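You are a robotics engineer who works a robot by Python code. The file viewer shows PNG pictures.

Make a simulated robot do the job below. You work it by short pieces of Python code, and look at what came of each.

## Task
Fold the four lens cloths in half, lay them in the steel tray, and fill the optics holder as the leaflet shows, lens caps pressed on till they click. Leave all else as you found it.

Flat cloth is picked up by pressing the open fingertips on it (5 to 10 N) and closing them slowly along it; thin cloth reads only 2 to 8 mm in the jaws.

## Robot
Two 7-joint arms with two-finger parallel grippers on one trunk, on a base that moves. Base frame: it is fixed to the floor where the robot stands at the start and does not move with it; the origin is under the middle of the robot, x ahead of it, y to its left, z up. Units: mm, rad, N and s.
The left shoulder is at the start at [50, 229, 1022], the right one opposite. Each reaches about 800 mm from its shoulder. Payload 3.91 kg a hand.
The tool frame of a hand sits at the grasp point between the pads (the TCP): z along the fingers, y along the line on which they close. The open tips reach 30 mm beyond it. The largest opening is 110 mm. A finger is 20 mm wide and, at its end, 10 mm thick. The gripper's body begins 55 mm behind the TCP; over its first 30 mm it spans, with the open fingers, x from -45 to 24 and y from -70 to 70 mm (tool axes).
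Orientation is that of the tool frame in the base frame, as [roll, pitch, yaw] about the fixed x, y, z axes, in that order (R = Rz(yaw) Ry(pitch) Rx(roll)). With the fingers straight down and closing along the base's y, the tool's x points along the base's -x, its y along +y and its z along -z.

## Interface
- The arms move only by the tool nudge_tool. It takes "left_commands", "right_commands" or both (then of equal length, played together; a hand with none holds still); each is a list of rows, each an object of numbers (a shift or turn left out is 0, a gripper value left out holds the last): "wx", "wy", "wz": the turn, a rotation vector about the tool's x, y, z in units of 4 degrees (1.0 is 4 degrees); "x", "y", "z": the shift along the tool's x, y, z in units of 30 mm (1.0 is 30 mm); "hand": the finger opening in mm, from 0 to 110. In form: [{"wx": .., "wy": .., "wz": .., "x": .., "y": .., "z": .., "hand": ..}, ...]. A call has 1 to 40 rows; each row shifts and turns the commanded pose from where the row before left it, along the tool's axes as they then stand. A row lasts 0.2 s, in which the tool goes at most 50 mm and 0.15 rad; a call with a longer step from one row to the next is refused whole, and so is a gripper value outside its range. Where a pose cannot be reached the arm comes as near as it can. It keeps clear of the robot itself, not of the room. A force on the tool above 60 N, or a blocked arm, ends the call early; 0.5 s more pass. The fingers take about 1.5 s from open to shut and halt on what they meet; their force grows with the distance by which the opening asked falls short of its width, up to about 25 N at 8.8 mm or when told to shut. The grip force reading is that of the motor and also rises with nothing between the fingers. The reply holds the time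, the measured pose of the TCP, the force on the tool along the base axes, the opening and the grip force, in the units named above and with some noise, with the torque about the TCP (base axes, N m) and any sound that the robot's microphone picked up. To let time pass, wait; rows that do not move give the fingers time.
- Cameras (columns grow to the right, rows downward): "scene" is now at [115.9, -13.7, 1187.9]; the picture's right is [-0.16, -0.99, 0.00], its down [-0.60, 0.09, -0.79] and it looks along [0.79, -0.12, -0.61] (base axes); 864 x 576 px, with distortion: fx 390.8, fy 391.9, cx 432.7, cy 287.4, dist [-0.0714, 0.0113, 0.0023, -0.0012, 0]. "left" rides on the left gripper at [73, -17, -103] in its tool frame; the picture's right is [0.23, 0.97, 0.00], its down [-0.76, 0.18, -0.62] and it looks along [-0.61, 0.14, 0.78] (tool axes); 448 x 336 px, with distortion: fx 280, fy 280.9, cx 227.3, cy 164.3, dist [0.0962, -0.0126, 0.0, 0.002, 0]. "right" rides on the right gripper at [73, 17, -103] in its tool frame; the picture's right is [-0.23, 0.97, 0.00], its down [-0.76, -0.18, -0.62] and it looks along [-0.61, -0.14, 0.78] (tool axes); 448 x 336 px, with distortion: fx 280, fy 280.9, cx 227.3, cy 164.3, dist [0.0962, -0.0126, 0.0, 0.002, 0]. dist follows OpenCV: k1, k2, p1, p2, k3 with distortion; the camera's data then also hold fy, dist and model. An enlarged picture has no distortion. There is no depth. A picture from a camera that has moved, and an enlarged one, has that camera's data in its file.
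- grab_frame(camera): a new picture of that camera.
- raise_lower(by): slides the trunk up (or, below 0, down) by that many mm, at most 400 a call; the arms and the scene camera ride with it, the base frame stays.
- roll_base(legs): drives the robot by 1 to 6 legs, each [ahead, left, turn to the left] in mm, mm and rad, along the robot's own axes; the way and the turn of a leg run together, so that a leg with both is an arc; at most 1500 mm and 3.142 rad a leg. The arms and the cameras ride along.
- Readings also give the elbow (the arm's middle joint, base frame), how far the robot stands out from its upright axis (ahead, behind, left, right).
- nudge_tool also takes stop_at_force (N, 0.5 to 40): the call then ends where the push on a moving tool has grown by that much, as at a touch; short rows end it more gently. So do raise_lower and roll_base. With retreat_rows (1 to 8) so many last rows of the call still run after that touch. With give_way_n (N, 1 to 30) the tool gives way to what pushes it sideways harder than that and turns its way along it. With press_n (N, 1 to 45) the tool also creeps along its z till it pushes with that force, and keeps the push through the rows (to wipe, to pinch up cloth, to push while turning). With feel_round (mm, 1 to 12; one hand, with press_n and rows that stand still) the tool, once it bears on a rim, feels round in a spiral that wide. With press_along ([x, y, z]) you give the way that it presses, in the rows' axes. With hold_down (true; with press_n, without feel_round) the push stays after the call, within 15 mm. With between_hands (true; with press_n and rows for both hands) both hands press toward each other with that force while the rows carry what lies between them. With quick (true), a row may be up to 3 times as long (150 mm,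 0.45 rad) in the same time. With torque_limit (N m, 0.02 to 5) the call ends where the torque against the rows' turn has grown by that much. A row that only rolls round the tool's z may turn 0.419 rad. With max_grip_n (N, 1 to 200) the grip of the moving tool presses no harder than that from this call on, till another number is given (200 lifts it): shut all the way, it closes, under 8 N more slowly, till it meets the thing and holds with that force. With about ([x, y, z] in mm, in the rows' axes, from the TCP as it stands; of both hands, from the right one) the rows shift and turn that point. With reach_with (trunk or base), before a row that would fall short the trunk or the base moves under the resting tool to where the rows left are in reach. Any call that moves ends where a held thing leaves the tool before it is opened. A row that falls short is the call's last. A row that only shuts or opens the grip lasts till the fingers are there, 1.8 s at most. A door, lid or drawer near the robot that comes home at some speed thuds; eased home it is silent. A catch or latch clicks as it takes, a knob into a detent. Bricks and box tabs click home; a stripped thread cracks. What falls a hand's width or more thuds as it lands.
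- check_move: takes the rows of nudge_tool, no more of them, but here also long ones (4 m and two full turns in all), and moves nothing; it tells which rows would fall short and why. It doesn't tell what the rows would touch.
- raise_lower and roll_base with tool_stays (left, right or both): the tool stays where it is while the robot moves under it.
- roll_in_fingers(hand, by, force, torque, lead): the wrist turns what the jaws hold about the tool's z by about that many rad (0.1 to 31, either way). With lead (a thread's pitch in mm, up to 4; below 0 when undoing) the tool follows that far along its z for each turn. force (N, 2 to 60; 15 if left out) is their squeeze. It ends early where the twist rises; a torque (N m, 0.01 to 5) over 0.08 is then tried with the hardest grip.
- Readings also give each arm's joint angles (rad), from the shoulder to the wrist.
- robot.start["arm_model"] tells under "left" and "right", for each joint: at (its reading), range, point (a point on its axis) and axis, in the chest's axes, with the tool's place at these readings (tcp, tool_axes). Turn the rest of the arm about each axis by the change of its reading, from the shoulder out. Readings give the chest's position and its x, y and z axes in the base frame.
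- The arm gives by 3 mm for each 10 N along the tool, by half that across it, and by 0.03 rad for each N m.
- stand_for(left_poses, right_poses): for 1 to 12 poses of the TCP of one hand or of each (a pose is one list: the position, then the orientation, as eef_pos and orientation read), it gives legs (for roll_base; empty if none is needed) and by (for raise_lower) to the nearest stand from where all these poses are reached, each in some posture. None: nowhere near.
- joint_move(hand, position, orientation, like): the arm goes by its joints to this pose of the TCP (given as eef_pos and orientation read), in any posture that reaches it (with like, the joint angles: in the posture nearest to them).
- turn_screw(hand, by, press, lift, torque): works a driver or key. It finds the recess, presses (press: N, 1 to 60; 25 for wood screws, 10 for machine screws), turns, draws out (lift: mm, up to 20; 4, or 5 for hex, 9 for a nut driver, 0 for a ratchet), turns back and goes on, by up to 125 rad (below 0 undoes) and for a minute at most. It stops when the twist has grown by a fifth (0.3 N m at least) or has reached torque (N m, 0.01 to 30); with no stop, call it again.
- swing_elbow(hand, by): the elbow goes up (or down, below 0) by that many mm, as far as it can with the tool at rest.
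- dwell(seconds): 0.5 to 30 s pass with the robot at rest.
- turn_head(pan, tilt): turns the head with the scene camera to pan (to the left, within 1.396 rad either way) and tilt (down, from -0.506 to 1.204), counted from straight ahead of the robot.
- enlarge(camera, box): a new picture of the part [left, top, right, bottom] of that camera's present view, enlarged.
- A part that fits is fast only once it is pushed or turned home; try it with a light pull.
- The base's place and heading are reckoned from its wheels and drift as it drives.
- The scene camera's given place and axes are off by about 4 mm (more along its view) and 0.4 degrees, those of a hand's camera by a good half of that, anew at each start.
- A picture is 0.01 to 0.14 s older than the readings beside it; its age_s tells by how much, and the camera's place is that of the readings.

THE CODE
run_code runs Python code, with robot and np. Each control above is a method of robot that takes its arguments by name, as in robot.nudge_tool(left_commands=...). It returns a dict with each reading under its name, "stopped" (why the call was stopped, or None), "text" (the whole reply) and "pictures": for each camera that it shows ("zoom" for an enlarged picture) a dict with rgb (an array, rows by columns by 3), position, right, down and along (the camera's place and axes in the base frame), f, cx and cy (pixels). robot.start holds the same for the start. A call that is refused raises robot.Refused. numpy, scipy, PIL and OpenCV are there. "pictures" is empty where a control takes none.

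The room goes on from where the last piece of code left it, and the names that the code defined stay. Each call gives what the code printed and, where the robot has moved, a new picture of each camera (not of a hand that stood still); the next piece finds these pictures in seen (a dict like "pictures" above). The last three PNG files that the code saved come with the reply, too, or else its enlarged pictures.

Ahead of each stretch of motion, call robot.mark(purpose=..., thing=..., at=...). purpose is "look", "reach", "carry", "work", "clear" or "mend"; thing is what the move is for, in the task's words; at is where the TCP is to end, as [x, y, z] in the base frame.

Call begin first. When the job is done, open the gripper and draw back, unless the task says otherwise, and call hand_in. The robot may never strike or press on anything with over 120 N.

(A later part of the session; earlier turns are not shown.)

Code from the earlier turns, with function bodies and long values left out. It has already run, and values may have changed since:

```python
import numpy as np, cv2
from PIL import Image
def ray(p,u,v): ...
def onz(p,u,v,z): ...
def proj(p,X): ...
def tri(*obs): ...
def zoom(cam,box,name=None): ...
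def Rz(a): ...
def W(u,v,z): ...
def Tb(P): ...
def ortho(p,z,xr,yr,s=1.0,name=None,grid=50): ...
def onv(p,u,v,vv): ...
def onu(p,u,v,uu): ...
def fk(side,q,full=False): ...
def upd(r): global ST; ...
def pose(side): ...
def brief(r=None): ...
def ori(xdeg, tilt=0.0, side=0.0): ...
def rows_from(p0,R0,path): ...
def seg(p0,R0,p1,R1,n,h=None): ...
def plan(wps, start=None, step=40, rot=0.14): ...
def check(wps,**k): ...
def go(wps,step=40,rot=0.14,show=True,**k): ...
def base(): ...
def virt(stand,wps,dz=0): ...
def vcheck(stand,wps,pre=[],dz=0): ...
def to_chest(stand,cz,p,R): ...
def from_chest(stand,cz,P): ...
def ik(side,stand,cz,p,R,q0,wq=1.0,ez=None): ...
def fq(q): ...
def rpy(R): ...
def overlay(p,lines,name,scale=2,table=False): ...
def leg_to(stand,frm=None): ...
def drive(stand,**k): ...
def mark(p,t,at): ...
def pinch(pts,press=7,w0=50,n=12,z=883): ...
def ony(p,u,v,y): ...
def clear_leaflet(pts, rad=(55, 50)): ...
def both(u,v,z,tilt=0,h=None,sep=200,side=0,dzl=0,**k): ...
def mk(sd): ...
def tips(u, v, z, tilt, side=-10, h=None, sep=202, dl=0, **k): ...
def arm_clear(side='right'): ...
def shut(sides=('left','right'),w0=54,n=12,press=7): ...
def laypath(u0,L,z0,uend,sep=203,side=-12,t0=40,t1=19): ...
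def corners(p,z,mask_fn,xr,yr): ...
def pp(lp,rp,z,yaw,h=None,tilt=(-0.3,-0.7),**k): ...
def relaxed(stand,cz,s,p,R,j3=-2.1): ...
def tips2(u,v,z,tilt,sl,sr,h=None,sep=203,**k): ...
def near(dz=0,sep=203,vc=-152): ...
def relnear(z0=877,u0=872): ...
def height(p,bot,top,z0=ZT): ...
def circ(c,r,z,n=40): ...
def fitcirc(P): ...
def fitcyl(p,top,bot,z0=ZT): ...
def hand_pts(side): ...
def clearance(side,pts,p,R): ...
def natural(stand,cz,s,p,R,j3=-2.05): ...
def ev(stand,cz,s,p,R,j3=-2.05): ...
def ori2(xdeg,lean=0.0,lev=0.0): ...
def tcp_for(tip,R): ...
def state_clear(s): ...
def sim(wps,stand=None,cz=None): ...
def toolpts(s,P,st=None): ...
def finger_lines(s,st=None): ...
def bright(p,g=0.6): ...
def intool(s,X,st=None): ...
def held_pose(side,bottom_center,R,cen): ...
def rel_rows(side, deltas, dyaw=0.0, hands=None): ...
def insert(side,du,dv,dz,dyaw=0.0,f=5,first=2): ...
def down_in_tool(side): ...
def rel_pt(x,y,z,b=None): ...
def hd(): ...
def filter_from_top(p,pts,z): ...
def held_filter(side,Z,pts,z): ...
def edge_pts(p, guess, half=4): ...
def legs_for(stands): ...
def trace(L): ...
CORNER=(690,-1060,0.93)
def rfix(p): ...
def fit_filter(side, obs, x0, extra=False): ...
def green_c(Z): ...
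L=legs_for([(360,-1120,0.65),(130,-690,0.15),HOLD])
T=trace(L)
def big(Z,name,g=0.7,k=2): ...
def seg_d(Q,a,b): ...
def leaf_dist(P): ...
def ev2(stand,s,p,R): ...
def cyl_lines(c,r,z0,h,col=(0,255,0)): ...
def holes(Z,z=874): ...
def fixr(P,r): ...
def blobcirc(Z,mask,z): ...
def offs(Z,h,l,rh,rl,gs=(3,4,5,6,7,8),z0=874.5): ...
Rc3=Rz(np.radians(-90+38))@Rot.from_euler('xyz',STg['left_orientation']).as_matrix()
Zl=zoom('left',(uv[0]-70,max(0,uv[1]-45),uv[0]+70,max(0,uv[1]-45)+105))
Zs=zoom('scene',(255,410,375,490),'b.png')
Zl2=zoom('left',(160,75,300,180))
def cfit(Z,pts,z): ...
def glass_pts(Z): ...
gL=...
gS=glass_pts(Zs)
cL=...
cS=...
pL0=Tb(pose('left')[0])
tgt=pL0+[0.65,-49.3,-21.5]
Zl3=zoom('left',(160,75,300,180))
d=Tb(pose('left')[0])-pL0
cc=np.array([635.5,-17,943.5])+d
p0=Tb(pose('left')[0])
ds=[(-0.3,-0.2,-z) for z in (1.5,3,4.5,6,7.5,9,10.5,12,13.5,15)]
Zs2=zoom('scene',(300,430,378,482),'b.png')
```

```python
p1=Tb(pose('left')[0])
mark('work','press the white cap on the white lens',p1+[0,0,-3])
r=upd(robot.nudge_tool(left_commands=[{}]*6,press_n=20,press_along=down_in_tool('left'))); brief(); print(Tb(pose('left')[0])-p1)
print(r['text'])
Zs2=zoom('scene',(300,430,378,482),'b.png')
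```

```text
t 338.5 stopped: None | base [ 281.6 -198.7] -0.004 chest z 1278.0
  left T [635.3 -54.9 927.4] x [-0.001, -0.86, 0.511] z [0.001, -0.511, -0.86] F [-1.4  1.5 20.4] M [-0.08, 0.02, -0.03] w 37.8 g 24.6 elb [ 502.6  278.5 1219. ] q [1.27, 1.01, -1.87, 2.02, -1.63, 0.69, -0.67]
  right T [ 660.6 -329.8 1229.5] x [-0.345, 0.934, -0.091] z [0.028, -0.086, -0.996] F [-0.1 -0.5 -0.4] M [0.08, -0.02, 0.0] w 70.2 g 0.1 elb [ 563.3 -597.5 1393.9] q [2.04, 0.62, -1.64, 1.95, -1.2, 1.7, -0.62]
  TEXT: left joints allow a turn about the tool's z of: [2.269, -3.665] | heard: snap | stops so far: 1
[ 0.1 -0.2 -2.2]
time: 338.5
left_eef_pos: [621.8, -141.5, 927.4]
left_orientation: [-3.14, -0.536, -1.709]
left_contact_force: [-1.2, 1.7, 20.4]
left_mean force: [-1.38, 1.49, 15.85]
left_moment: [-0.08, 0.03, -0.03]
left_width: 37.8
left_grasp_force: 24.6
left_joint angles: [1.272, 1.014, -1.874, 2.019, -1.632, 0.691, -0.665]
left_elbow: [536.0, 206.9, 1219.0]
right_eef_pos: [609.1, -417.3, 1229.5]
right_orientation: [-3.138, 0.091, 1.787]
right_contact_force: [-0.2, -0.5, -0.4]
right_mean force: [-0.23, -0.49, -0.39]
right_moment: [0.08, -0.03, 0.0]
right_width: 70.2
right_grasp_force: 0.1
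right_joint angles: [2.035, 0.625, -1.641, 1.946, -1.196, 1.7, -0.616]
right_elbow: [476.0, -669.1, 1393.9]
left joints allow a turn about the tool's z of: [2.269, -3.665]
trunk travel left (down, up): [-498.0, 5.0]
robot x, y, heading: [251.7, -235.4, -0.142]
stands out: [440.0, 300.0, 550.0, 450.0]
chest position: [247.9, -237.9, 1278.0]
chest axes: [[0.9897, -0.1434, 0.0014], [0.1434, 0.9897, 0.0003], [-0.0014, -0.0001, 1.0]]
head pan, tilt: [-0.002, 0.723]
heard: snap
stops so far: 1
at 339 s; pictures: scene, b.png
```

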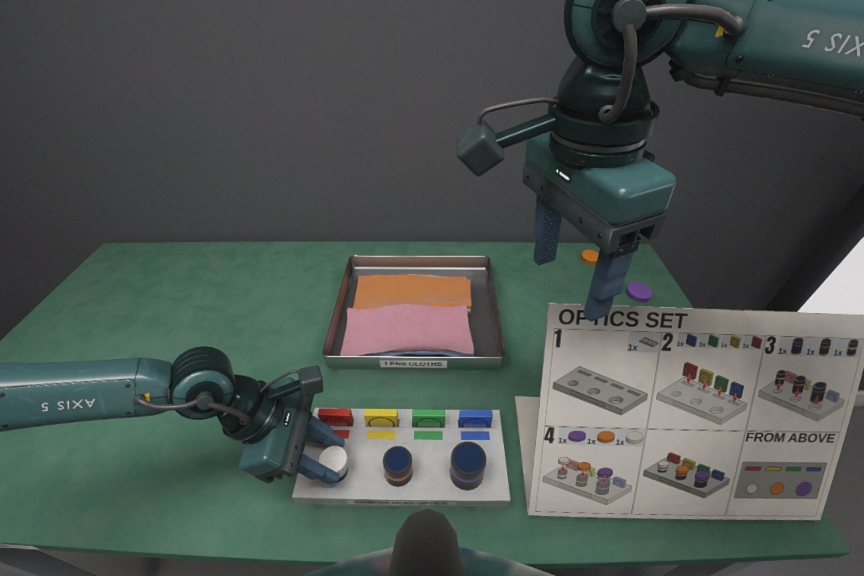

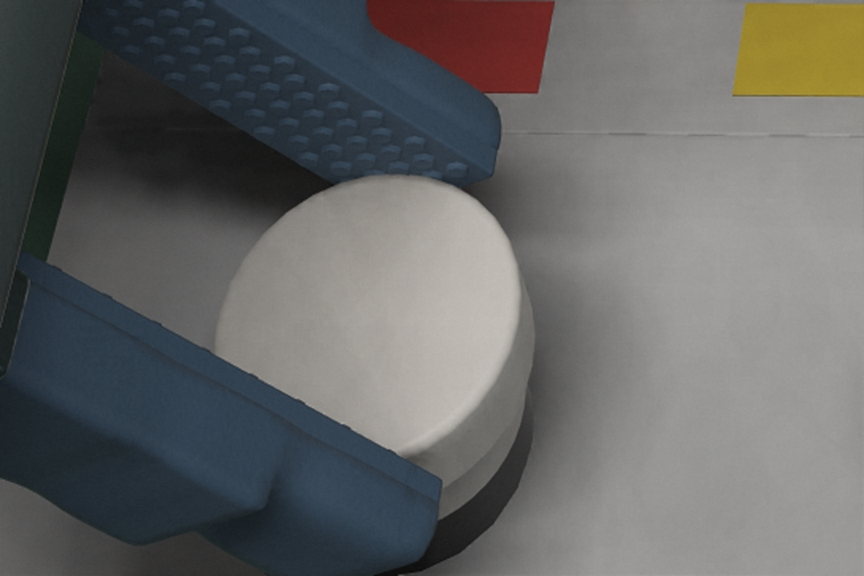

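```python
p2=Tb(pose('left')[0])
mark('work','light pull on the white cap',p2+[0,0,4])
r=upd(robot.nudge_tool(**rel_rows('left',[(0,0,2),(0,0,4),(0,0,6),(0,0,6),(0,0,6)]))); brief(); print(Tb(pose('left')[0])-p2)
Zs3=zoom('scene',(300,435,378,487),'b.png')
```

```text
t 339.6 stopped: None | base [ 281.6 -198.7] -0.004 chest z 1277.9
  left T [635.3 -54.8 927.5] x [-0.001, -0.86, 0.511] z [0.0, -0.511, -0.86] F [ 0.4 -1.6  6.3] M [-0.05, -0.12, 0.0] w 37.8 g 24.9 elb [ 502.4  279.7 1219.1] q [1.27, 1.02, -1.87, 2.02, -1.64, 0.69, -0.66]
  right T [ 661.8 -329.6 1229.6] x [-0.345, 0.934, -0.091] z [0.026, -0.087, -0.996] F [-0.1 -0.6 -0.4] M [0.1, -0.03, -0.01] w 70.2 g 0.2 elb [ 562.1 -597.6 1395. ] q [2.04, 0.62, -1.64, 1.94, -1.19, 1.7, -0.62]
  TEXT: left joints allow a turn about the tool's z of: [2.269, -3.665] | stops so far: 1
[-0.   0.1  0.1]
at 340 s; pictures: scene, b.png
```

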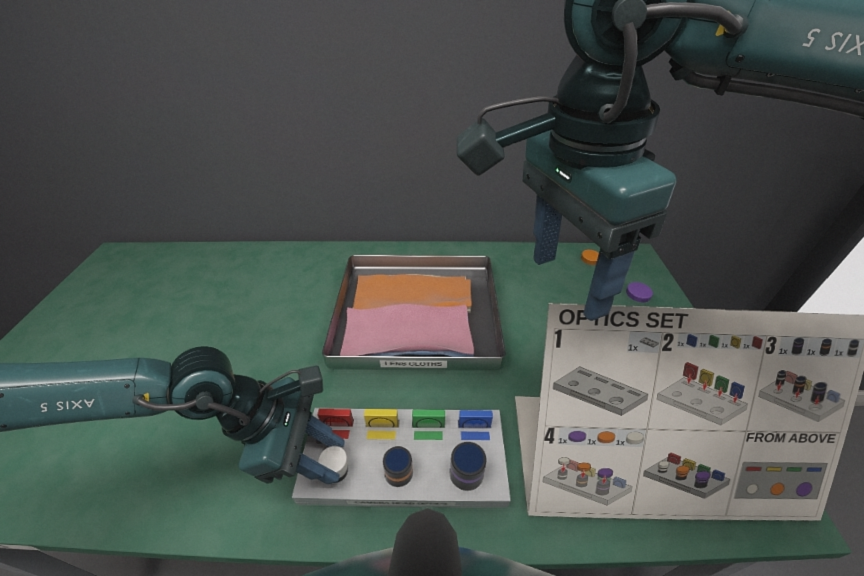

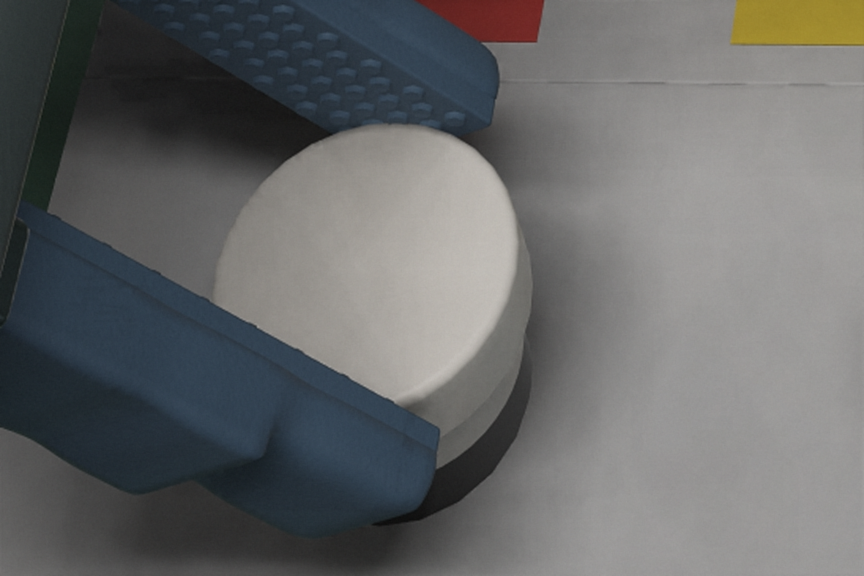

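```python
r=upd(robot.nudge_tool(**rel_rows('left',[(0,0,2),(0,0,4),(0,0,6),(0,0,6)]))); brief(); print(Tb(pose('left')[0])-p2)
Zs4=zoom('scene',(300,435,378,487),'b.png')
```

```text
t 340.5 stopped: None | base [ 281.6 -198.6] -0.004 chest z 1277.9
  left T [635.1 -54.5 931. ] x [0.005, -0.864, 0.503] z [-0.006, -0.503, -0.864] F [-0.  -0.7 -0.8] M [0.08, 0.0, -0.01] w 37.8 g 24.5 elb [ 503.5  279.7 1221. ] q [1.28, 1.02, -1.87, 2.03, -1.63, 0.71, -0.65]
  right T [ 662.1 -329.4 1229.5] x [-0.345, 0.934, -0.091] z [0.026, -0.087, -0.996] F [-0.  -0.6 -0.4] M [0.1, 0.0, -0.01] w 70.2 g 0.0 elb [ 562.1 -597.6 1395. ] q [2.04, 0.62, -1.64, 1.94, -1.19, 1.7, -0.62]
  TEXT: left joints allow a turn about the tool's z of: [2.269, -3.665] | stops so far: 1
[-0.3  0.4  3.6]
at 341 s; pictures: scene, left, b.png
```

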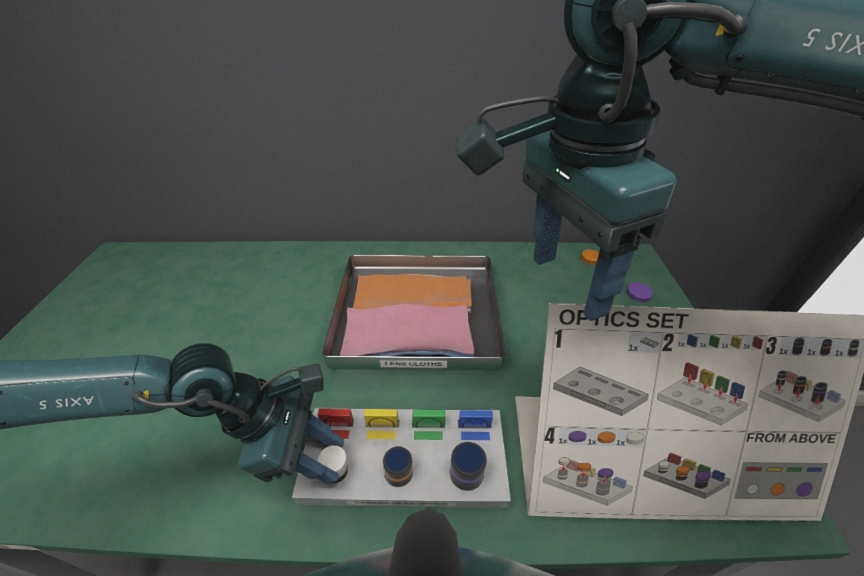

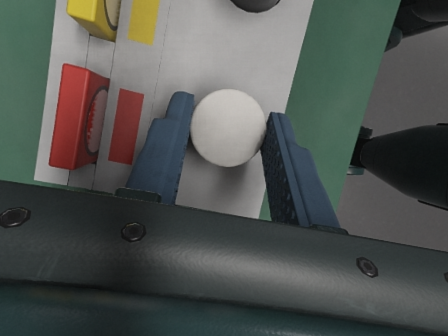

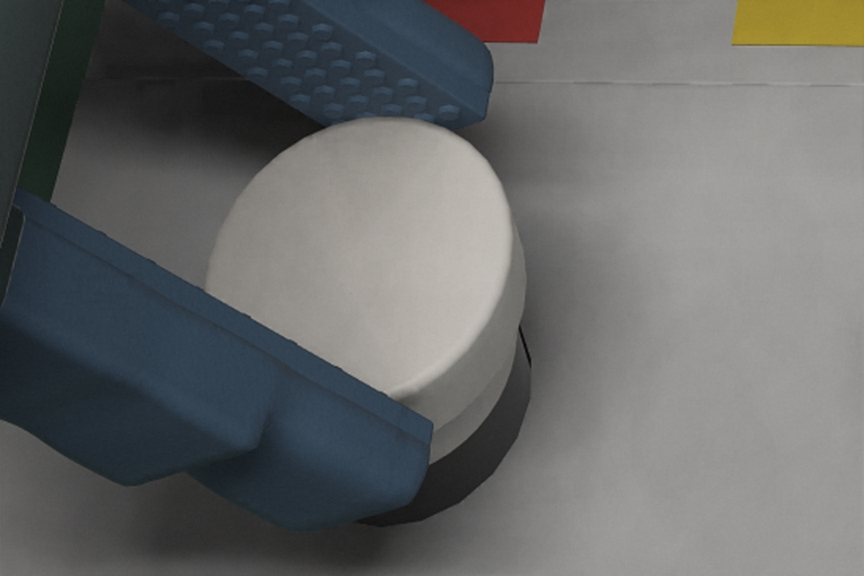

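```python
print(CORNER)
oc=(1168,-603,850); pc=(1038,-678,850)
for st in[(700,-1040,1.0),(720,-1060,1.1),(760,-1080,1.2),(800,-1085,1.3)]:
    print(st)
    for x,l in[(180,-15),(180,0),(150,0),(120,0)]: print('  R orange',x,l,ev2(st,'right',oc,ori2(x,l)))
    for x,l in[(60,0),(30,0),(0,0)]: print('  L purple',x,l,ev2(st,'left',pc,ori2(x,l)))
```

```text
(690, -1060, 0.93)
(700, -1040, 1.0)
  R orange 180 -15 e0 j4 0.61 j2 0.08 j7 -1.5 cl(299, 325) | e0 j4 0.61 j2 0.03 j7 -1.5 cl(299, 320)
  R orange 180 0 e0 j4 0.13 j2 -0.06 j7 -1.9 cl(336, 288) | e0 j4 0.13 j2 -0.07 j7 -2.0 cl(336, 288)
  R orange 150 0 e0 j4 0.13 j2 -0.06 j7 -1.4 cl(356, 288) | e0 j4 0.13 j2 -0.07 j7 -1.4 cl(356, 288)
  R orange 120 0 e0 j4 0.13 j2 -0.06 j7 -0.9 cl(356, 288) | e0 j4 0.13 j2 -0.07 j7 -0.9 cl(356, 288)
  L purple 60 0 e0 j4 0.78 j2 -0.22 j7 1.1 cl(218, 18) | e0 j4 0.78 j2 -0.30 j7 1.1 cl(218, 54)
  L purple 30 0 e0 j4 0.78 j2 -0.22 j7 0.6 cl(229, 18) | e0 j4 0.78 j2 -0.30 j7 0.5 cl(229, 54)
  L purple 0 0 e0 j4 0.78 j2 -0.22 j7 0.1 cl(240, 18) | e0 j4 0.78 j2 -0.30 j7 0.0 cl(240, 54)
(720, -1060, 1.1)
  R orange 180 -15 e0 j4 0.74 j2 0.19 j7 -1.4 cl(299, 346) | e0 j4 0.74 j2 0.13 j7 -1.4 cl(299, 342)
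  R orange 180 0 e0 j4 0.53 j2 0.18 j7 -1.7 cl(336, 349) | e0 j4 0.53 j2 0.14 j7 -1.7 cl(336, 345)
  R orange 150 0 e0 j4 0.53 j2 0.18 j7 -1.2 cl(356, 349) | e0 j4 0.53 j2 0.14 j7 -1.2 cl(356, 345)
  R orange 120 0 e0 j4 0.53 j2 0.18 j7 -0.6 cl(356, 349) | e0 j4 0.53 j2 0.14 j7 -0.7 cl(356, 345)
  L purple 60 0 e0 j4 0.67 j2 -0.31 j7 1.0 cl(218, 16) | e0 j4 0.67 j2 -0.37 j7 0.9 cl(218, 46)
  L purple 30 0 e0 j4 0.67 j2 -0.31 j7 0.4 cl(229, 16) | e0 j4 0.67 j2 -0.37 j7 0.4 cl(229, 46)
  L purple 0 0 e0 j4 0.67 j2 -0.31 j7 -0.1 cl(240, 16) | e0 j4 0.67 j2 -0.37 j7 -0.1 cl(240, 46)
(760, -1080, 1.2)
  R orange 180 -15 e0 j4 0.87 j2 0.28 j7 -1.2 cl(299, 346) | e0 j4 0.87 j2 0.21 j7 -1.2 cl(299, 346)
  R orange 180 0 e0 j4 0.76 j2 0.32 j7 -1.5 cl(336, 393) | e0 j4 0.76 j2 0.26 j7 -1.5 cl(336, 388)
  R orange 150 0 e0 j4 0.76 j2 0.32 j7 -1.0 cl(356, 393) | e0 j4 0.76 j2 0.26 j7 -1.0 cl(356, 388)
  R orange 120 0 e0 j4 0.76 j2 0.32 j7 -0.4 cl(356, 393) | e0 j4 0.76 j2 0.26 j7 -0.5 cl(356, 388)
  L purple 60 0 e0 j4 0.72 j2 -0.29 j7 0.9 cl(218, 19) | e0 j4 0.72 j2 -0.36 j7 0.9 cl(218, 52)
  L purple 30 0 e0 j4 0.72 j2 -0.29 j7 0.4 cl(229, 19) | e0 j4 0.72 j2 -0.36 j7 0.4 cl(229, 52)
  L purple 0 0 e0 j4 0.72 j2 -0.29 j7 -0.1 cl(240, 19) | e0 j4 0.72 j2 -0.36 j7 -0.2 cl(240, 52)
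(800, -1085, 1.3)
  R orange 180 -15 e0 j4 1.07 j2 0.39 j7 -1.0 cl(299, 346) | e0 j4 1.07 j2 0.31 j7 -1.0 cl(299, 346)
  R orange 180 0 e0 j4 1.01 j2 0.47 j7 -1.3 cl(336, 402) | e0 j4 1.01 j2 0.39 j7 -1.3 cl(336, 402)
  R orange 150 0 e0 j4 1.01 j2 0.47 j7 -0.8 cl(356, 402) | e0 j4 1.01 j2 0.39 j7 -0.8 cl(356, 402)
  R orange 120 0 e0 j4 1.01 j2 0.47 j7 -0.2 cl(356, 401) | e0 j4 1.01 j2 0.39 j7 -0.3 cl(356, 401)
  L purple 60 0 e0 j4 0.83 j2 -0.27 j7 0.9 cl(218, 20) | e0 j4 0.83 j2 -0.36 j7 0.9 cl(218, 60)
  L purple 30 0 e0 j4 0.82 j2 -0.27 j7 0.4 cl(229, 20) | e0 j4 0.83 j2 -0.36 j7 0.4 cl(229, 60)
  L purple 0 0 e0 j4 0.82 j2 -0.27 j7 -0.1 cl(240, 20) | e0 j4 0.83 j2 -0.36 j7 -0.2 cl(240, 60)
at 341 s; pictures: none, as the robot has not moved
```

```python
def ev3(st,s,p,R):
    e,q,pts=natural(st,1279,s,tcp_for(p,R),R,-1.9); return 'e%d j4 %.2f j7 %.1f cl%s elb%s'%(round(e),q[3],q[6],clearance(s,pts,tcp_for(p,R),R),pts[3].round())
for st in[(700,-1040,1.0),(740,-1060,1.1),(780,-1070,1.15),(800,-1085,1.3)]:
    print(st)
    for x,l in[(180,-15),(180,0)]: print('  R orange',x,l,ev3(st,'right',oc,ori2(x,l)))
    print('  R hover',ev3(st,'right',(1168,-603,1000),ori2(180,-15)))
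    for x,l in[(30,-10),(-30,-10),(-30,-18),(-60,-15),(-90,-15),(90,12),(130,15)]: print('  L purple',x,l,ev3(st,'left',pc,ori2(x,l)))
```

```text
(700, -1040, 1.0)
  R orange 180 -15 e0 j4 0.61 j7 -1.5 cl(299, 325) elb[1085. -876. 1186.]
  R orange 180 0 e0 j4 0.13 j7 -1.9 cl(336, 288) elb[1046. -858. 1173.]
  R hover e0 j4 0.98 j7 -1.4 cl(291, 353) elb[1132. -895. 1282.]
  L purple 30 -10 e9 j4 0.41 j7 0.3 cl(245, 14) elb[ 785. -727. 1169.]
  L purple -30 -10 e4 j4 0.53 j7 -0.5 cl(246, 12) elb[ 784. -728. 1166.]
  L purple -30 -18 e25 j4 0.57 j7 -0.5 cl(259, 3) elb[ 781. -732. 1155.]
  L purple -60 -15 e1 j4 0.63 j7 -0.9 cl(233, 14) elb[ 784. -727. 1168.]
  L purple -90 -15 e0 j4 0.91 j7 -1.2 cl(232, 13) elb[ 764. -691. 1177.]
  L purple 90 12 e0 j4 0.89 j7 1.8 cl(231, 15) elb[ 762. -688. 1180.]
  L purple 130 15 e6 j4 0.60 j7 2.3 cl(247, 4) elb[ 782. -731. 1157.]
(740, -1060, 1.1)
  R orange 180 -15 e0 j4 0.79 j7 -1.3 cl(299, 346) elb[1135. -873. 1192.]
  R orange 180 0 e0 j4 0.63 j7 -1.6 cl(336, 370) elb[1139. -876. 1193.]
  R hover e0 j4 1.11 j7 -1.2 cl(291, 353) elb[1174. -888. 1286.]
  L purple 30 -10 e6 j4 0.46 j7 0.3 cl(245, 19) elb[ 793. -740. 1168.]
  L purple -30 -10 e0 j4 0.60 j7 -0.6 cl(246, 25) elb[ 794. -737. 1176.]
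  L purple -30 -18 e19 j4 0.62 j7 -0.6 cl(259, 6) elb[ 789. -747. 1152.]
  L purple -60 -15 e0 j4 0.75 j7 -0.9 cl(233, 22) elb[ 788. -729. 1175.]
  L purple -90 -15 e0 j4 1.00 j7 -1.3 cl(232, 13) elb[ 762. -700. 1177.]
  L purple 90 12 e0 j4 0.98 j7 1.8 cl(231, 15) elb[ 761. -698. 1180.]
  L purple 130 15 e1 j4 0.66 j7 2.3 cl(247, 17) elb[ 792. -741. 1166.]
(780, -1070, 1.15)
  R orange 180 -15 e0 j4 0.89 j7 -1.2 cl(299, 346) elb[1171. -867. 1194.]
  R orange 180 0 e0 j4 0.80 j7 -1.4 cl(336, 402) elb[1185. -875. 1198.]
  R hover e0 j4 1.18 j7 -1.1 cl(291, 353) elb[1206. -878. 1289.]
  L purple 30 -10 e0 j4 0.65 j7 0.3 cl(245, 33) elb[ 800. -723. 1180.]
  L purple -30 -10 e0 j4 0.83 j7 -0.5 cl(246, 30) elb[ 793. -716. 1181.]
  L purple -30 -18 e1 j4 0.64 j7 -0.6 cl(259, 29) elb[ 815. -750. 1162.]
  L purple -60 -15 e0 j4 0.95 j7 -0.9 cl(233, 26) elb[ 789. -714. 1177.]
  L purple -90 -15 e0 j4 1.15 j7 -1.3 cl(232, 14) elb[ 763. -693. 1177.]
  L purple 90 12 e0 j4 1.13 j7 1.8 cl(231, 16) elb[ 762. -691. 1181.]
  L purple 130 15 e0 j4 0.88 j7 2.4 cl(247, 29) elb[ 796. -721. 1176.]
(800, -1085, 1.3)
  R orange 180 -15 e0 j4 1.07 j7 -1.0 cl(299, 346) elb[1207. -852. 1201.]
  R orange 180 0 e0 j4 1.01 j7 -1.3 cl(336, 402) elb[1226. -865. 1207.]
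  R hover e0 j4 1.33 j7 -1.0 cl(291, 353) elb[1238. -864. 1291.]
  L purple 30 -10 e14 j4 0.58 j7 0.2 cl(245, 16) elb[ 787. -765. 1159.]
  L purple -30 -10 e4 j4 0.69 j7 -0.7 cl(246, 14) elb[ 787. -767. 1154.]
  L purple -30 -18 e24 j4 0.74 j7 -0.6 cl(259, 8) elb[ 785. -773. 1142.]
  L purple -60 -15 e0 j4 0.80 j7 -1.0 cl(233, 24) elb[ 788. -759. 1171.]
  L purple -90 -15 e0 j4 1.03 j7 -1.4 cl(232, 10) elb[ 759. -735. 1174.]
  L purple 90 12 e0 j4 1.00 j7 1.7 cl(231, 12) elb[ 759. -734. 1177.]
  L purple 130 15 e4 j4 0.75 j7 2.2 cl(247, 10) elb[ 786. -771. 1147.]
at 341 s; pictures: none, as the robot has not moved
```

```python
import time; t0=time.time(); res=[]
qL=None
for su in(760,800,840):
  for sv in(-1000,-1040,-1080):
    for th in(0.7,0.85,1.0,1.15):
        st=(su,sv,th); R=ori2(20,-5)
        e,q,pts=natural(st,1279,'left',tcp_for(pc,R),R,-1.9); cl=clearance('left',pts,tcp_for(pc,R),R)[1]
        R2=ori2(180,-10); e2,q2,p2_=natural(st,1279,'right',tcp_for(oc,R2),R2,-1.9)
        res.append((cl,st,round(e),round(q[3],2),round(e2),round(q2[3],2),round(q2[1],2),round(p2_[3][0])))
for r_ in sorted(res,reverse=True): print(r_)
print(time.time()-t0)
```

```text
(66, (840, -1000, 0.7), 0, np.float64(1.82), 0, np.float64(0.67), np.float64(-0.32), 1158)
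(62, (840, -1040, 0.7), 0, np.float64(1.76), 24, np.float64(0.53), np.float64(-0.37), 1137)
(60, (840, -1080, 0.7), 0, np.float64(1.68), 57, np.float64(0.54), np.float64(-0.37), 1138)
(59, (800, -1000, 0.7), 0, np.float64(1.67), 0, np.float64(0.55), np.float64(-0.31), 1121)
(57, (800, -1040, 0.7), 0, np.float64(1.61), 25, np.float64(0.42), np.float64(-0.37), 1099)
(56, (800, -1080, 0.7), 0, np.float64(1.53), 58, np.float64(0.43), np.float64(-0.37), 1100)
(52, (840, -1000, 0.85), 0, np.float64(1.69), 0, np.float64(0.96), np.float64(-0.07), 1210)
(52, (760, -1000, 0.7), 0, np.float64(1.51), 0, np.float64(0.32), np.float64(-0.36), 1066)
(51, (760, -1040, 0.7), 0, np.float64(1.45), 31, np.float64(0.31), np.float64(-0.37), 1061)
(51, (760, -1080, 0.7), 0, np.float64(1.36), 63, np.float64(0.33), np.float64(-0.37), 1061)
(50, (840, -1040, 0.85), 0, np.float64(1.62), 0, np.float64(0.58), np.float64(-0.26), 1155)
(50, (840, -1080, 0.85), 0, np.float64(1.53), 22, np.float64(0.33), np.float64(-0.37), 1118)
(46, (800, -1000, 0.85), 0, np.float64(1.53), 0, np.float64(0.9), np.float64(-0.03), 1180)
(46, (800, -1040, 0.85), 0, np.float64(1.46), 0, np.float64(0.46), np.float64(-0.25), 1117)
(46, (800, -1080, 0.85), 0, np.float64(1.37), 25, np.float64(0.22), np.float64(-0.37), 1079)
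(41, (840, -1080, 1.0), 0, np.float64(1.36), 0, np.float64(0.49), np.float64(-0.19), 1148)
(41, (760, -1040, 0.85), 0, np.float64(1.27), 1, np.float64(0.13), np.float64(-0.34), 1049)
(41, (760, -1080, 0.85), 0, np.float64(1.17), 32, np.float64(0.13), np.float64(-0.36), 1044)
(40, (840, -1000, 1.0), 0, np.float64(1.54), 0, np.float64(1.19), np.float64(0.16), 1247)
(40, (840, -1040, 1.0), 0, np.float64(1.46), 0, np.float64(0.92), np.float64(0.02), 1210)
(40, (760, -1000, 0.85), 0, np.float64(1.34), 0, np.float64(0.8), np.float64(-0.01), 1145)
(38, (800, -1080, 1.0), 0, np.float64(1.18), 0, np.float64(0.35), np.float64(-0.19), 1108)
(36, (800, -1040, 1.0), 0, np.float64(1.28), 0, np.float64(0.86), np.float64(0.06), 1182)
(35, (840, -1080, 1.15), 0, np.float64(1.18), 0, np.float64(0.88), np.float64(0.12), 1209)
(35, (800, -1000, 1.0), 0, np.float64(1.37), 0, np.float64(1.14), np.float64(0.22), 1220)
(33, (760, -1080, 1.0), 0, np.float64(0.94), 4, np.float64(0.13), np.float64(-0.23), 1055)
(32, (840, -1040, 1.15), 0, np.float64(1.3), 0, np.float64(1.16), np.float64(0.27), 1247)
(31, (800, -1080, 1.15), 0, np.float64(0.95), 0, np.float64(0.82), np.float64(0.17), 1181)
(31, (760, -1040, 1.0), 0, np.float64(1.06), 0, np.float64(0.77), np.float64(0.09), 1148)
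(30, (840, -1000, 1.15), 0, np.float64(1.39), 0, np.float64(1.38), np.float64(0.39), 1276)
(30, (760, -1000, 1.0), 0, np.float64(1.16), 0, np.float64(1.07), np.float64(0.26), 1189)
(28, (800, -1040, 1.15), 0, np.float64(1.09), 0, np.float64(1.12), np.float64(0.32), 1221)
(26, (800, -1000, 1.15), 0, np.float64(1.19), 0, np.float64(1.34), np.float64(0.45), 1250)
(26, (760, -1080, 1.15), 0, np.float64(0.62), 0, np.float64(0.74), np.float64(0.2), 1148)
(24, (760, -1040, 1.15), 0, np.float64(0.82), 0, np.float64(1.05), np.float64(0.36), 1191)
(21, (760, -1000, 1.15), 0, np.float64(0.95), 0, np.float64(1.28), np.float64(0.5), 1220)
2.35534405708313
at 341 s; pictures: none, as the robot has not moved
```

```python
for st in[(750,-1020,0.85),(750,-1030,0.9),(770,-1030,0.88)]:
    print(st)
    for l in(-10,-15,-20):
        print('  R',l,ev3(st,'right',oc,ori2(180,l)),'|',ev3(st,'right',(1168,-603,950),ori2(180,l)))
    for P in[(1150,-600,1185),(1100,-560,1185),(1120,-520,1185)]: print('  R travel',P,ev3(st,'right',P,ori2(170,-15)))
    for x,l in[(20,-5),(60,0),(60,-8),(0,0)]: print('  L',x,l,ev3(st,'left',pc,ori2(x,l)))
    print('  L travel',ev3(st,'left',(900,-560,1185),ori2(20,-5)))
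Zx=robot.grab_frame(camera='scene')['pictures']['scene']
print([Tb(onz(Zx,u,v,849)) for u,v in[(105,243),(650,245),(400,243)]])
```

```text
(750, -1020, 0.85)
  R -10 e0 j4 0.56 j7 -1.5 cl(311, 347) elb[1105. -879. 1183.] | e0 j4 0.87 j7 -1.4 cl(304, 363) elb[1147. -891. 1251.]
  R -15 e0 j4 0.61 j7 -1.4 cl(299, 339) elb[1104. -879. 1182.] | e0 j4 0.91 j7 -1.3 cl(293, 344) elb[1144. -889. 1250.]
  R -20 e0 j4 0.64 j7 -1.3 cl(289, 328) elb[1100. -878. 1178.] | e0 j4 0.94 j7 -1.2 cl(283, 325) elb[1140. -886. 1247.]
  R travel (1150, -600, 1185) e0 j4 0.84 j7 -1.3 cl(327, 396) elb[1115. -890. 1387.]
  R travel (1100, -560, 1185) e0 j4 0.48 j7 -1.4 cl(283, 351) elb[1046. -849. 1364.]
  R travel (1120, -520, 1185) e30 j4 0.33 j7 -1.5 cl(298, 337) elb[1038. -841. 1343.]
  L 20 -5 e0 j4 1.25 j7 0.7 cl(246, 39) elb[ 793. -595. 1193.]
  L 60 0 e0 j4 1.36 j7 1.5 cl(218, 34) elb[ 780. -585. 1193.]
  L 60 -8 e0 j4 1.23 j7 1.3 cl(226, 38) elb[ 787. -590. 1194.]
  L 0 0 e0 j4 1.36 j7 0.4 cl(240, 34) elb[ 780. -585. 1193.]
  L travel e0 j4 1.70 j7 0.4 cl(188, 142) elb[ 617. -546. 1402.]
(750, -1030, 0.9)
  R -10 e0 j4 0.58 j7 -1.5 cl(311, 351) elb[1112. -879. 1185.] | e0 j4 0.89 j7 -1.4 cl(304, 363) elb[1152. -890. 1252.]
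  R -15 e0 j4 0.63 j7 -1.4 cl(299, 343) elb[1110. -878. 1183.] | e0 j4 0.93 j7 -1.3 cl(293, 344) elb[1149. -888. 1251.]
  R -20 e0 j4 0.66 j7 -1.3 cl(289, 329) elb[1106. -877. 1180.] | e0 j4 0.96 j7 -1.2 cl(283, 325) elb[1144. -885. 1248.]
  R travel (1150, -600, 1185) e0 j4 0.86 j7 -1.3 cl(327, 396) elb[1120. -889. 1386.]
  R travel (1100, -560, 1185) e0 j4 0.50 j7 -1.3 cl(283, 351) elb[1052. -849. 1365.]
  R travel (1120, -520, 1185) e28 j4 0.25 j7 -1.5 cl(298, 330) elb[1029. -837. 1342.]
  L 20 -5 e0 j4 1.17 j7 0.6 cl(246, 36) elb[ 787. -615. 1192.]
  L 60 0 e0 j4 1.28 j7 1.4 cl(218, 30) elb[ 774. -604. 1193.]
  L 60 -8 e0 j4 1.13 j7 1.2 cl(226, 34) elb[ 783. -611. 1193.]
  L 0 0 e0 j4 1.28 j7 0.3 cl(240, 30) elb[ 774. -604. 1193.]
  L travel e0 j4 1.62 j7 0.4 cl(188, 152) elb[ 618. -565. 1404.]
(770, -1030, 0.88)
  R -10 e0 j4 0.60 j7 -1.4 cl(311, 359) elb[1124. -880. 1184.] | e0 j4 0.90 j7 -1.3 cl(304, 363) elb[1163. -889. 1252.]
  R -15 e0 j4 0.64 j7 -1.4 cl(299, 346) elb[1120. -879. 1182.] | e0 j4 0.93 j7 -1.3 cl(293, 344) elb[1159. -887. 1250.]
  R -20 e0 j4 0.66 j7 -1.3 cl(289, 329) elb[1115. -877. 1178.] | e0 j4 0.96 j7 -1.2 cl(283, 325) elb[1154. -883. 1247.]
  R travel (1150, -600, 1185) e0 j4 0.85 j7 -1.2 cl(327, 396) elb[1129. -889. 1388.]
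  R travel (1100, -560, 1185) e0 j4 0.47 j7 -1.3 cl(283, 351) elb[1056. -849. 1363.]
  R travel (1120, -520, 1185) e31 j4 0.34 j7 -1.4 cl(298, 351) elb[1052. -843. 1343.]
  L 20 -5 e0 j4 1.30 j7 0.7 cl(246, 40) elb[ 792. -598. 1194.]
  L 60 0 e0 j4 1.40 j7 1.4 cl(218, 34) elb[ 779. -589. 1194.]
  L 60 -8 e0 j4 1.27 j7 1.3 cl(226, 39) elb[ 787. -594. 1195.]
  L 0 0 e0 j4 1.40 j7 0.4 cl(240, 34) elb[ 779. -589. 1194.]
  L travel e0 j4 1.70 j7 0.4 cl(188, 140) elb[ 617. -560. 1400.]
[array([1258.2,  699.3,  849. ]), array([1230.5, -791. ,  849. ]), array([1238.7, -123.1,  849. ])]
at 341 s; pictures: none, as the robot has not moved
```

```python
CORNER=(750,-1020,0.85); b=base()
def at_now(P,R,stand):
    rel=Rz(-stand[2])@np.array([P[0]-stand[0],P[1]-stand[1],0]); b=base()
    return rel_pt(rel[0],rel[1],P[2]),Rz(b[2]-stand[2])@R
Roc=ori2(180,-15); Rpc=ori2(60,-8)
PR,RR=at_now((1150,-610,1220),Roc,CORNER); PL,RL=at_now((850,-520,1220),Rpc,CORNER); print(PR,PL)
pL=Tb(pose('left')[0])
w=[dict(left=(pL+[10,30,70],Rc3,56),right=((720,-310,1228),None,68),step=35),dict(left=(PL,RL,76),right=(PR,RR,68))]
sim(w); r=check(w)
L=legs_for([(170,-740,0.2),(400,-1090,0.6),CORNER]); T=trace(L); print(np.hypot(T[:,0]-565,T[:,1]+735).min())
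if 'every row' in r['text']:
    mark('clear','white cap',pL+[10,30,70])
    go([dict(left=(pL+[0,0,-3.4],Rc3,None),n=2),dict(left=(None,None,56),n=1),dict(left=(pL+[0,6,22],Rc3,56),n=2)],show=False)
    mark('reach','orange and purple caps',PL)
    go(w)
    Zh=zoom('scene',(285,390,525,550),'b.png')
```

```text
[ 853.5 -231.  1220. ] [ 724.4   54.4 1220. ]
left ['e0 j4 2.11 j7 -0.7 cl(267, 334)', 'e0 j4 1.67 j7 1.0 cl(351, 403)']
Traceback (most recent call last):
  File "code168", line 9, in <module>
    sim(w); r=check(w)
    ~~~^^^
  File "code83", line 11, in sim
    q,e,pts=ik(s,base() if stand is None else stand,cz or ST['chest position'][2],w[s][0],w[s][1],q)
            ~~^^^^^^^^^^^^^^^^^^^^^^^^^^^^^^^^^^^^^^^^^^^^^^^^^^^^^^^^^^^^^^^^^^^^^^^^^^^^^^^^^^^^^^
  File "code12", line 8, in ik
    pc,Rc=to_chest(stand,cz,p,R); q0=np.clip(q0,LO+0.03,HI-0.03)
          ~~~~~~~~^^^^^^^^^^^^^^
  File "code12", line 5, in to_chest
    Rr=Rz(-stand[2]); return Rr@(np.array(p,float)-[stand[0],stand[1],cz]),Rr@Rz(-TH)@R
                                                                           ~~~~~~~~~~^~
ValueError: matmul: Input operand 1 does not have enough dimensions (has 0, gufunc core with signature (n?,k),(k,m?)->(n?,m?) requires 1)
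at 341 s; pictures: none, as the robot has not moved
```

```python
w=[dict(left=(pL+[10,30,70],Rc3,56),right=((720,-310,1228),ori2(115,-8),68),step=35),dict(left=(PL,RL,76),right=(PR,RR,68))]
sim(w); r=check(w)
L=legs_for([(170,-740,0.2),(400,-1090,0.6),CORNER]); T=trace(L); print(np.hypot(T[:,0]-565,T[:,1]+735).min())
if 'every row' in r['text']:
    mark('clear','white cap',pL+[0,6,22])
    go([dict(left=(pL+[0,0,-3.4],Rc3,None),n=2),dict(left=(None,None,56),n=1),dict(left=(pL+[0,6,22],Rc3,56),n=2)],show=False)
    mark('reach','orange and purple caps',PL)
    go(w)
    Zh=zoom('scene',(285,390,525,550),'b.png')
```

```text
left ['e0 j4 2.11 j7 -0.7 cl(267, 334)', 'e0 j4 1.67 j7 1.0 cl(351, 403)']
right ['e0 j4 1.73 j7 -0.8 cl(167, 187)', 'e0 j4 0.97 j7 -1.4 cl(171, 222)']
17 rows: every row is in reach
325.65922620890865
t 345.7 stopped: None | base [ 281.6 -198.7] -0.004 chest z 1278.1
  left T [ 722.8   54.8 1220.6] x [0.973, 0.186, -0.136] z [-0.132, -0.034, -0.991] F [ 0.4  0.1 -0.2] M [-0.01, 0.06, 0.0] w 75.9 g 0.1 elb [ 524.9  256.5 1359.2] q [1.98, 0.9, -1.72, 1.67, -1.18, 1.79, 0.99]
  right T [ 854.  -230.9 1220. ] x [-0.633, 0.73, -0.257] z [0.17, -0.193, -0.966] F [-0.2 -0.6 -0.5] M [0.11, -0.04, 0.01] w 67.2 g 0.0 elb [ 623.3 -418.5 1374. ] q [1.9, 0.02, -1.72, 0.94, -1.48, 1.69, -1.4]
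  TEXT: left joints allow a turn about the tool's z of: [4.014, -2.094] | right joints allow a turn about the tool's z of: [4.363, -1.571] | stops so far: 1
at 346 s; pictures: scene, right, left, b.png
```

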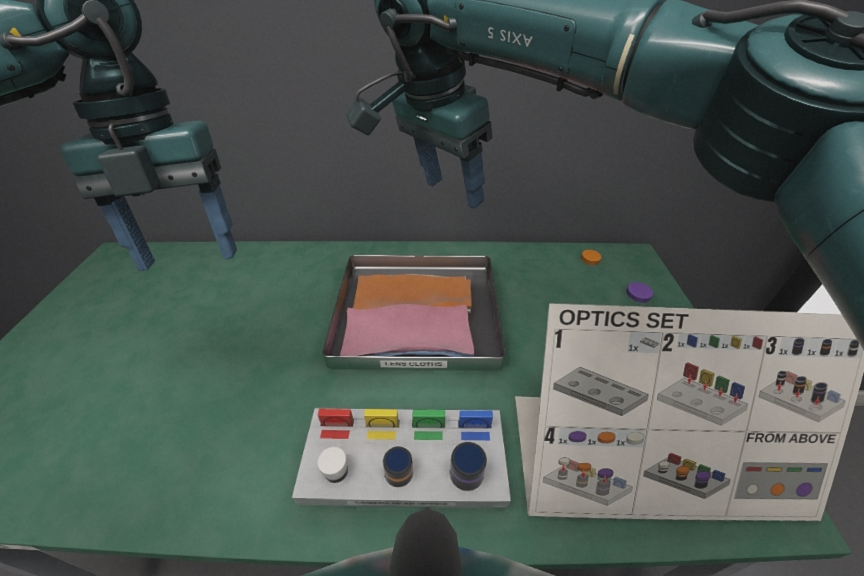

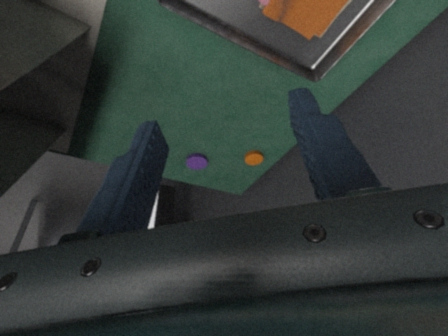

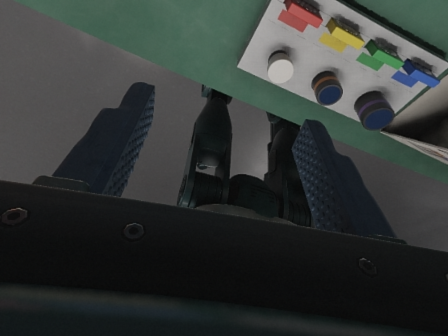

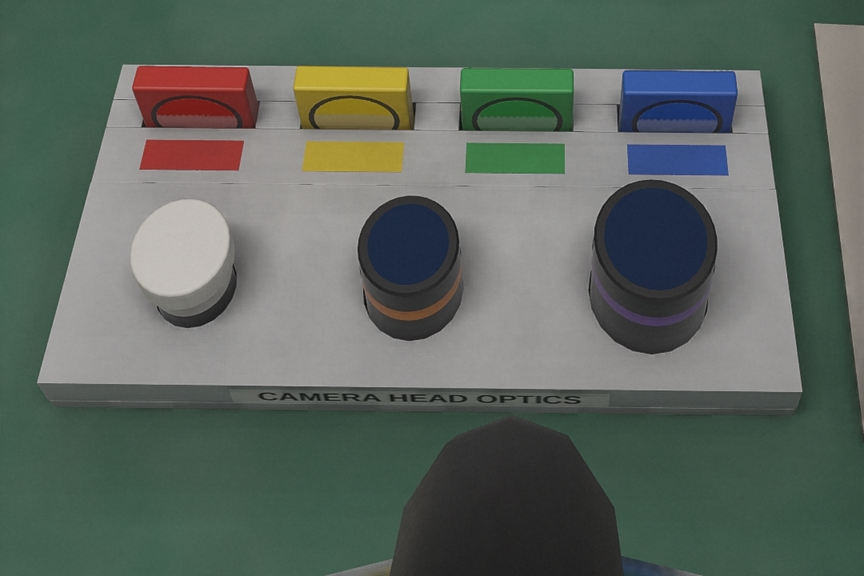

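```python
L=legs_for([(160,-740,0.2),(390,-1100,0.6),CORNER]); T=trace(L); print(np.hypot(T[:,0]-565,T[:,1]+735).min())
mark('reach','orange and purple caps',(1150,-610,1220))
r=upd(robot.roll_base(legs=L)); brief(); print(state_clear('left'),state_clear('right'))
ps=robot.grab_frame(camera='scene')['pictures']['scene']; uv=proj(ps,[W(1168,-603,855),W(1038,-678,855)]); print(uv)
c=uv.mean(0); Zc=zoom('scene',(c[0]-90,c[1]-60,c[0]+90,c[1]+60))
overlay(Zc,cyl_lines((1168,-603),24,849,12)+cyl_lines((1038,-678),28,849,12),'b.png',1,True)
```

```text
328.02500642399684
t 356.9 stopped: None | base [  740.8 -1033.2] 0.875 chest z 1278.0
  left T [ 823.6 -529.3 1219.8] x [0.478, 0.868, -0.136] z [-0.06, -0.122, -0.991] F [ 0.1  0.3 -0.1] M [-0.05, 0.0, 0.0] w 75.9 g 0.0 elb [ 541.3 -554.9 1359.1] q [1.98, 0.9, -1.72, 1.67, -1.18, 1.79, 0.99]
  right T [1127.6 -610.1 1220. ] x [-0.966, -0.025, -0.257] z [0.257, 0.01, -0.966] F [ 0.2 -0.2 -0.6] M [0.03, 0.02, 0.0] w 67.2 g 0.1 elb [1126.2 -908.  1373.9] q [1.9, 0.02, -1.72, 0.95, -1.48, 1.69, -1.4]
  TEXT: stops so far: 1
(156, 154) (316, 386)
[[459.6 345.7]
 [432.8 410.9]]
at 357 s; pictures: scene, right, left, b.png
```

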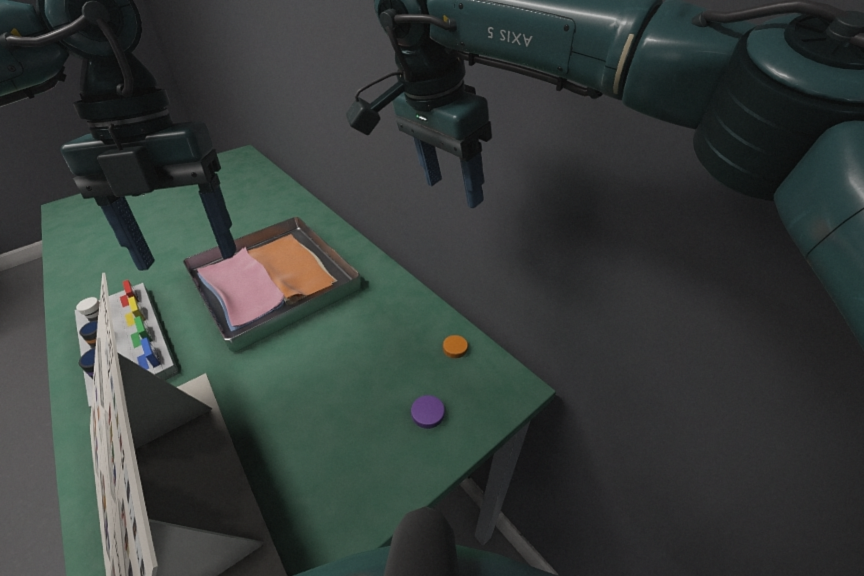

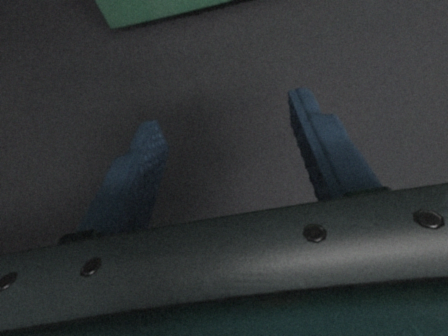

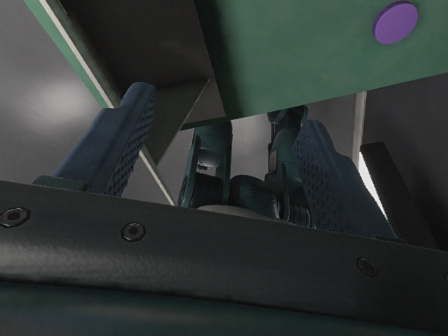

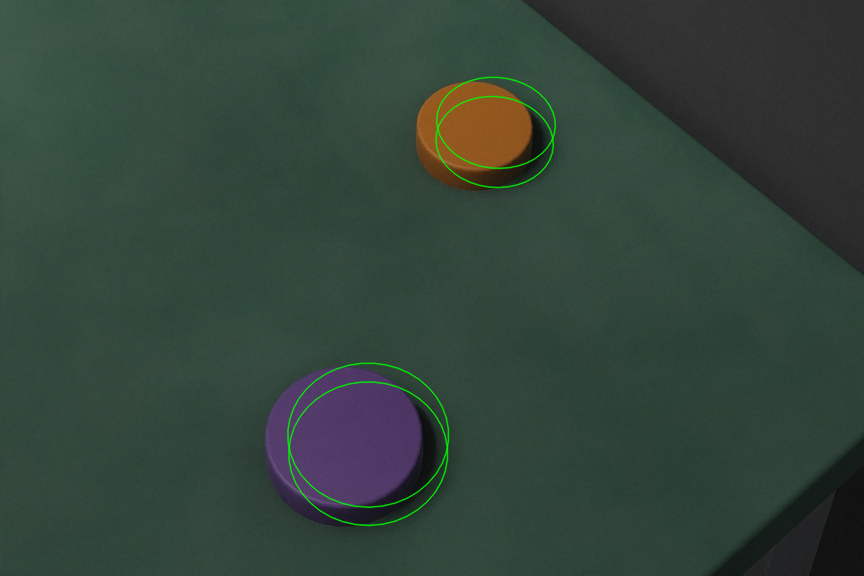

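```python
oc=Tb(onz(Zc,474,126,861)); pc=Tb(onz(Zc,343,437,861)); print(oc,pc)
overlay(ps,[([(735,-331,1119),(717,-772,1119)],(255,0,0)),([(588,-331,850),(735,-331,1119)],(255,0,0))],'a.png',1,True)
b=base()
Po=tcp_for((oc[0]-3,oc[1],851),Roc); Pq=tcp_for((pc[0],pc[1]+2,851),Rpc); print(Po,Pq)
sim([dict(right=(Po+[0,0,150],Roc,68)),dict(right=(Po+[0,0,45],Roc,68)),dict(right=(Po,Roc,68))])
sim([dict(left=((940,-580,1150),Rpc,76)),dict(left=(Pq+[-10,10,130],Rpc,76)),dict(left=(Pq+[0,0,45],Rpc,76)),dict(left=(Pq,Rpc,76))])
print(ev3(b,'right',(oc[0]-3,oc[1],851),Roc),ev3(b,'left',(pc[0],pc[1]+2,851),Rpc))
r=check([dict(right=(Po,Roc,68))])
```

```text
[1159.7 -599.4  861. ] [1030.3 -674.   861. ]
[1148.9 -599.4  880. ] [1032.4 -668.4  880.7]
right ['e0 j4 0.90 j7 -1.3 cl(280, 342)', 'e0 j4 0.69 j7 -1.4 cl(292, 331)', 'e0 j4 0.47 j7 -1.5 cl(290, 316)']
left ['e0 j4 1.55 j7 1.1 cl(161, 146)', 'e0 j4 1.39 j7 1.3 cl(221, 98)', 'e0 j4 1.25 j7 1.2 cl(235, 58)', 'e0 j4 1.14 j7 1.2 cl(219, 37)']
e0 j4 0.46 j7 -1.5 cl(290, 315) elb[1074. -876. 1178.] e0 j4 1.14 j7 1.2 cl(219, 33) elb[ 775. -608. 1195.]
9 rows: every row is in reach
at 357 s; pictures: scene, a.png
```

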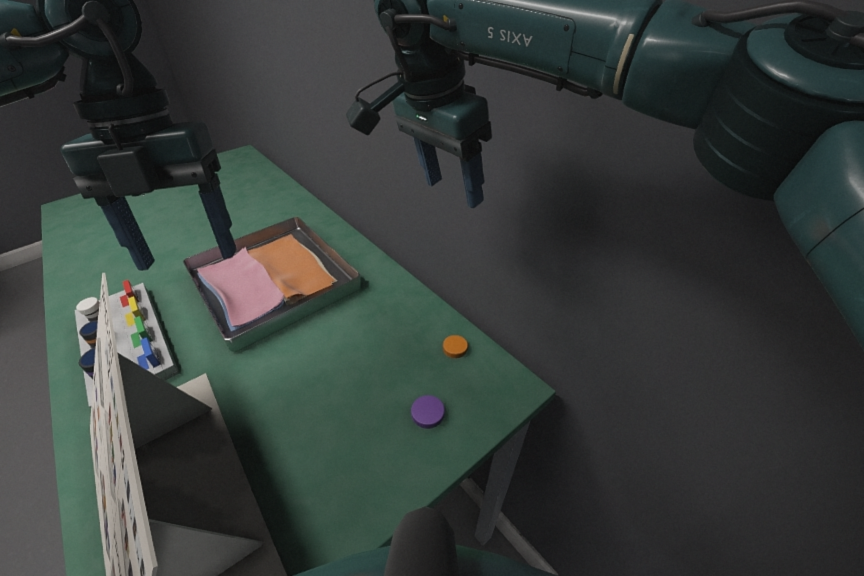

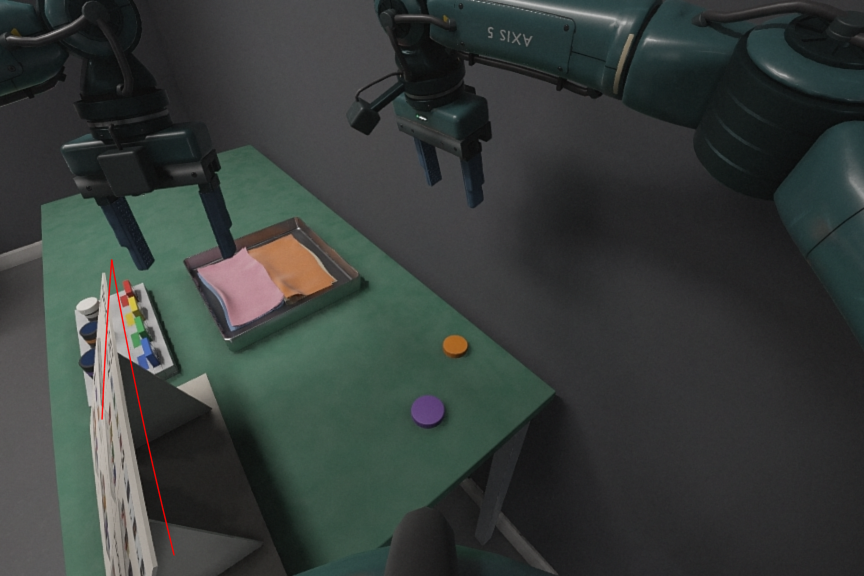

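```python
mark('reach','orange cap',Po+[0,0,35])
go([dict(right=(Po+[0,0,110],Roc,68)),dict(right=(Po+[0,0,35],Roc,68),step=25)])
pr=robot.grab_frame(camera='right')['pictures']['right']; uv=proj(pr,[W(oc[0],oc[1],855)])[0]; print(uv)
Zo=rfix(zoom('right',(uv[0]-70,max(0,uv[1]-52),uv[0]+70,max(0,uv[1]-52)+105)))
overlay(bright(Zo,0.7),cyl_lines((oc[0]-3,oc[1]),23.5,848,12),'a.png',2,True)
```

```text
t 359.2 stopped: None | base [  741.2 -1033.1] 0.875 chest z 1278.1
  left T [ 823.5 -529.4 1220.1] x [0.478, 0.868, -0.136] z [-0.06, -0.122, -0.991] F [0.3 0.5 0.1] M [-0.06, 0.03, -0.01] w 75.9 g 0.1 elb [ 542.2 -554.9 1359. ] q [1.98, 0.9, -1.72, 1.67, -1.18, 1.79, 0.99]
  right T [1148.6 -599.2  915.5] x [-0.966, 0.002, -0.257] z [0.257, 0.001, -0.966] F [-0.1  0.1 -0.2] M [-0.02, 0.01, -0.02] w 67.2 g 0.1 elb [1097.2 -880.8 1205. ] q [1.35, -0.11, -1.93, 0.63, -1.71, 1.23, -1.41]
  TEXT: right joints allow a turn about the tool's z of: [4.363, -1.571] | stops so far: 1
[224.1  86.3]
at 359 s; pictures: scene, right, a.png
```

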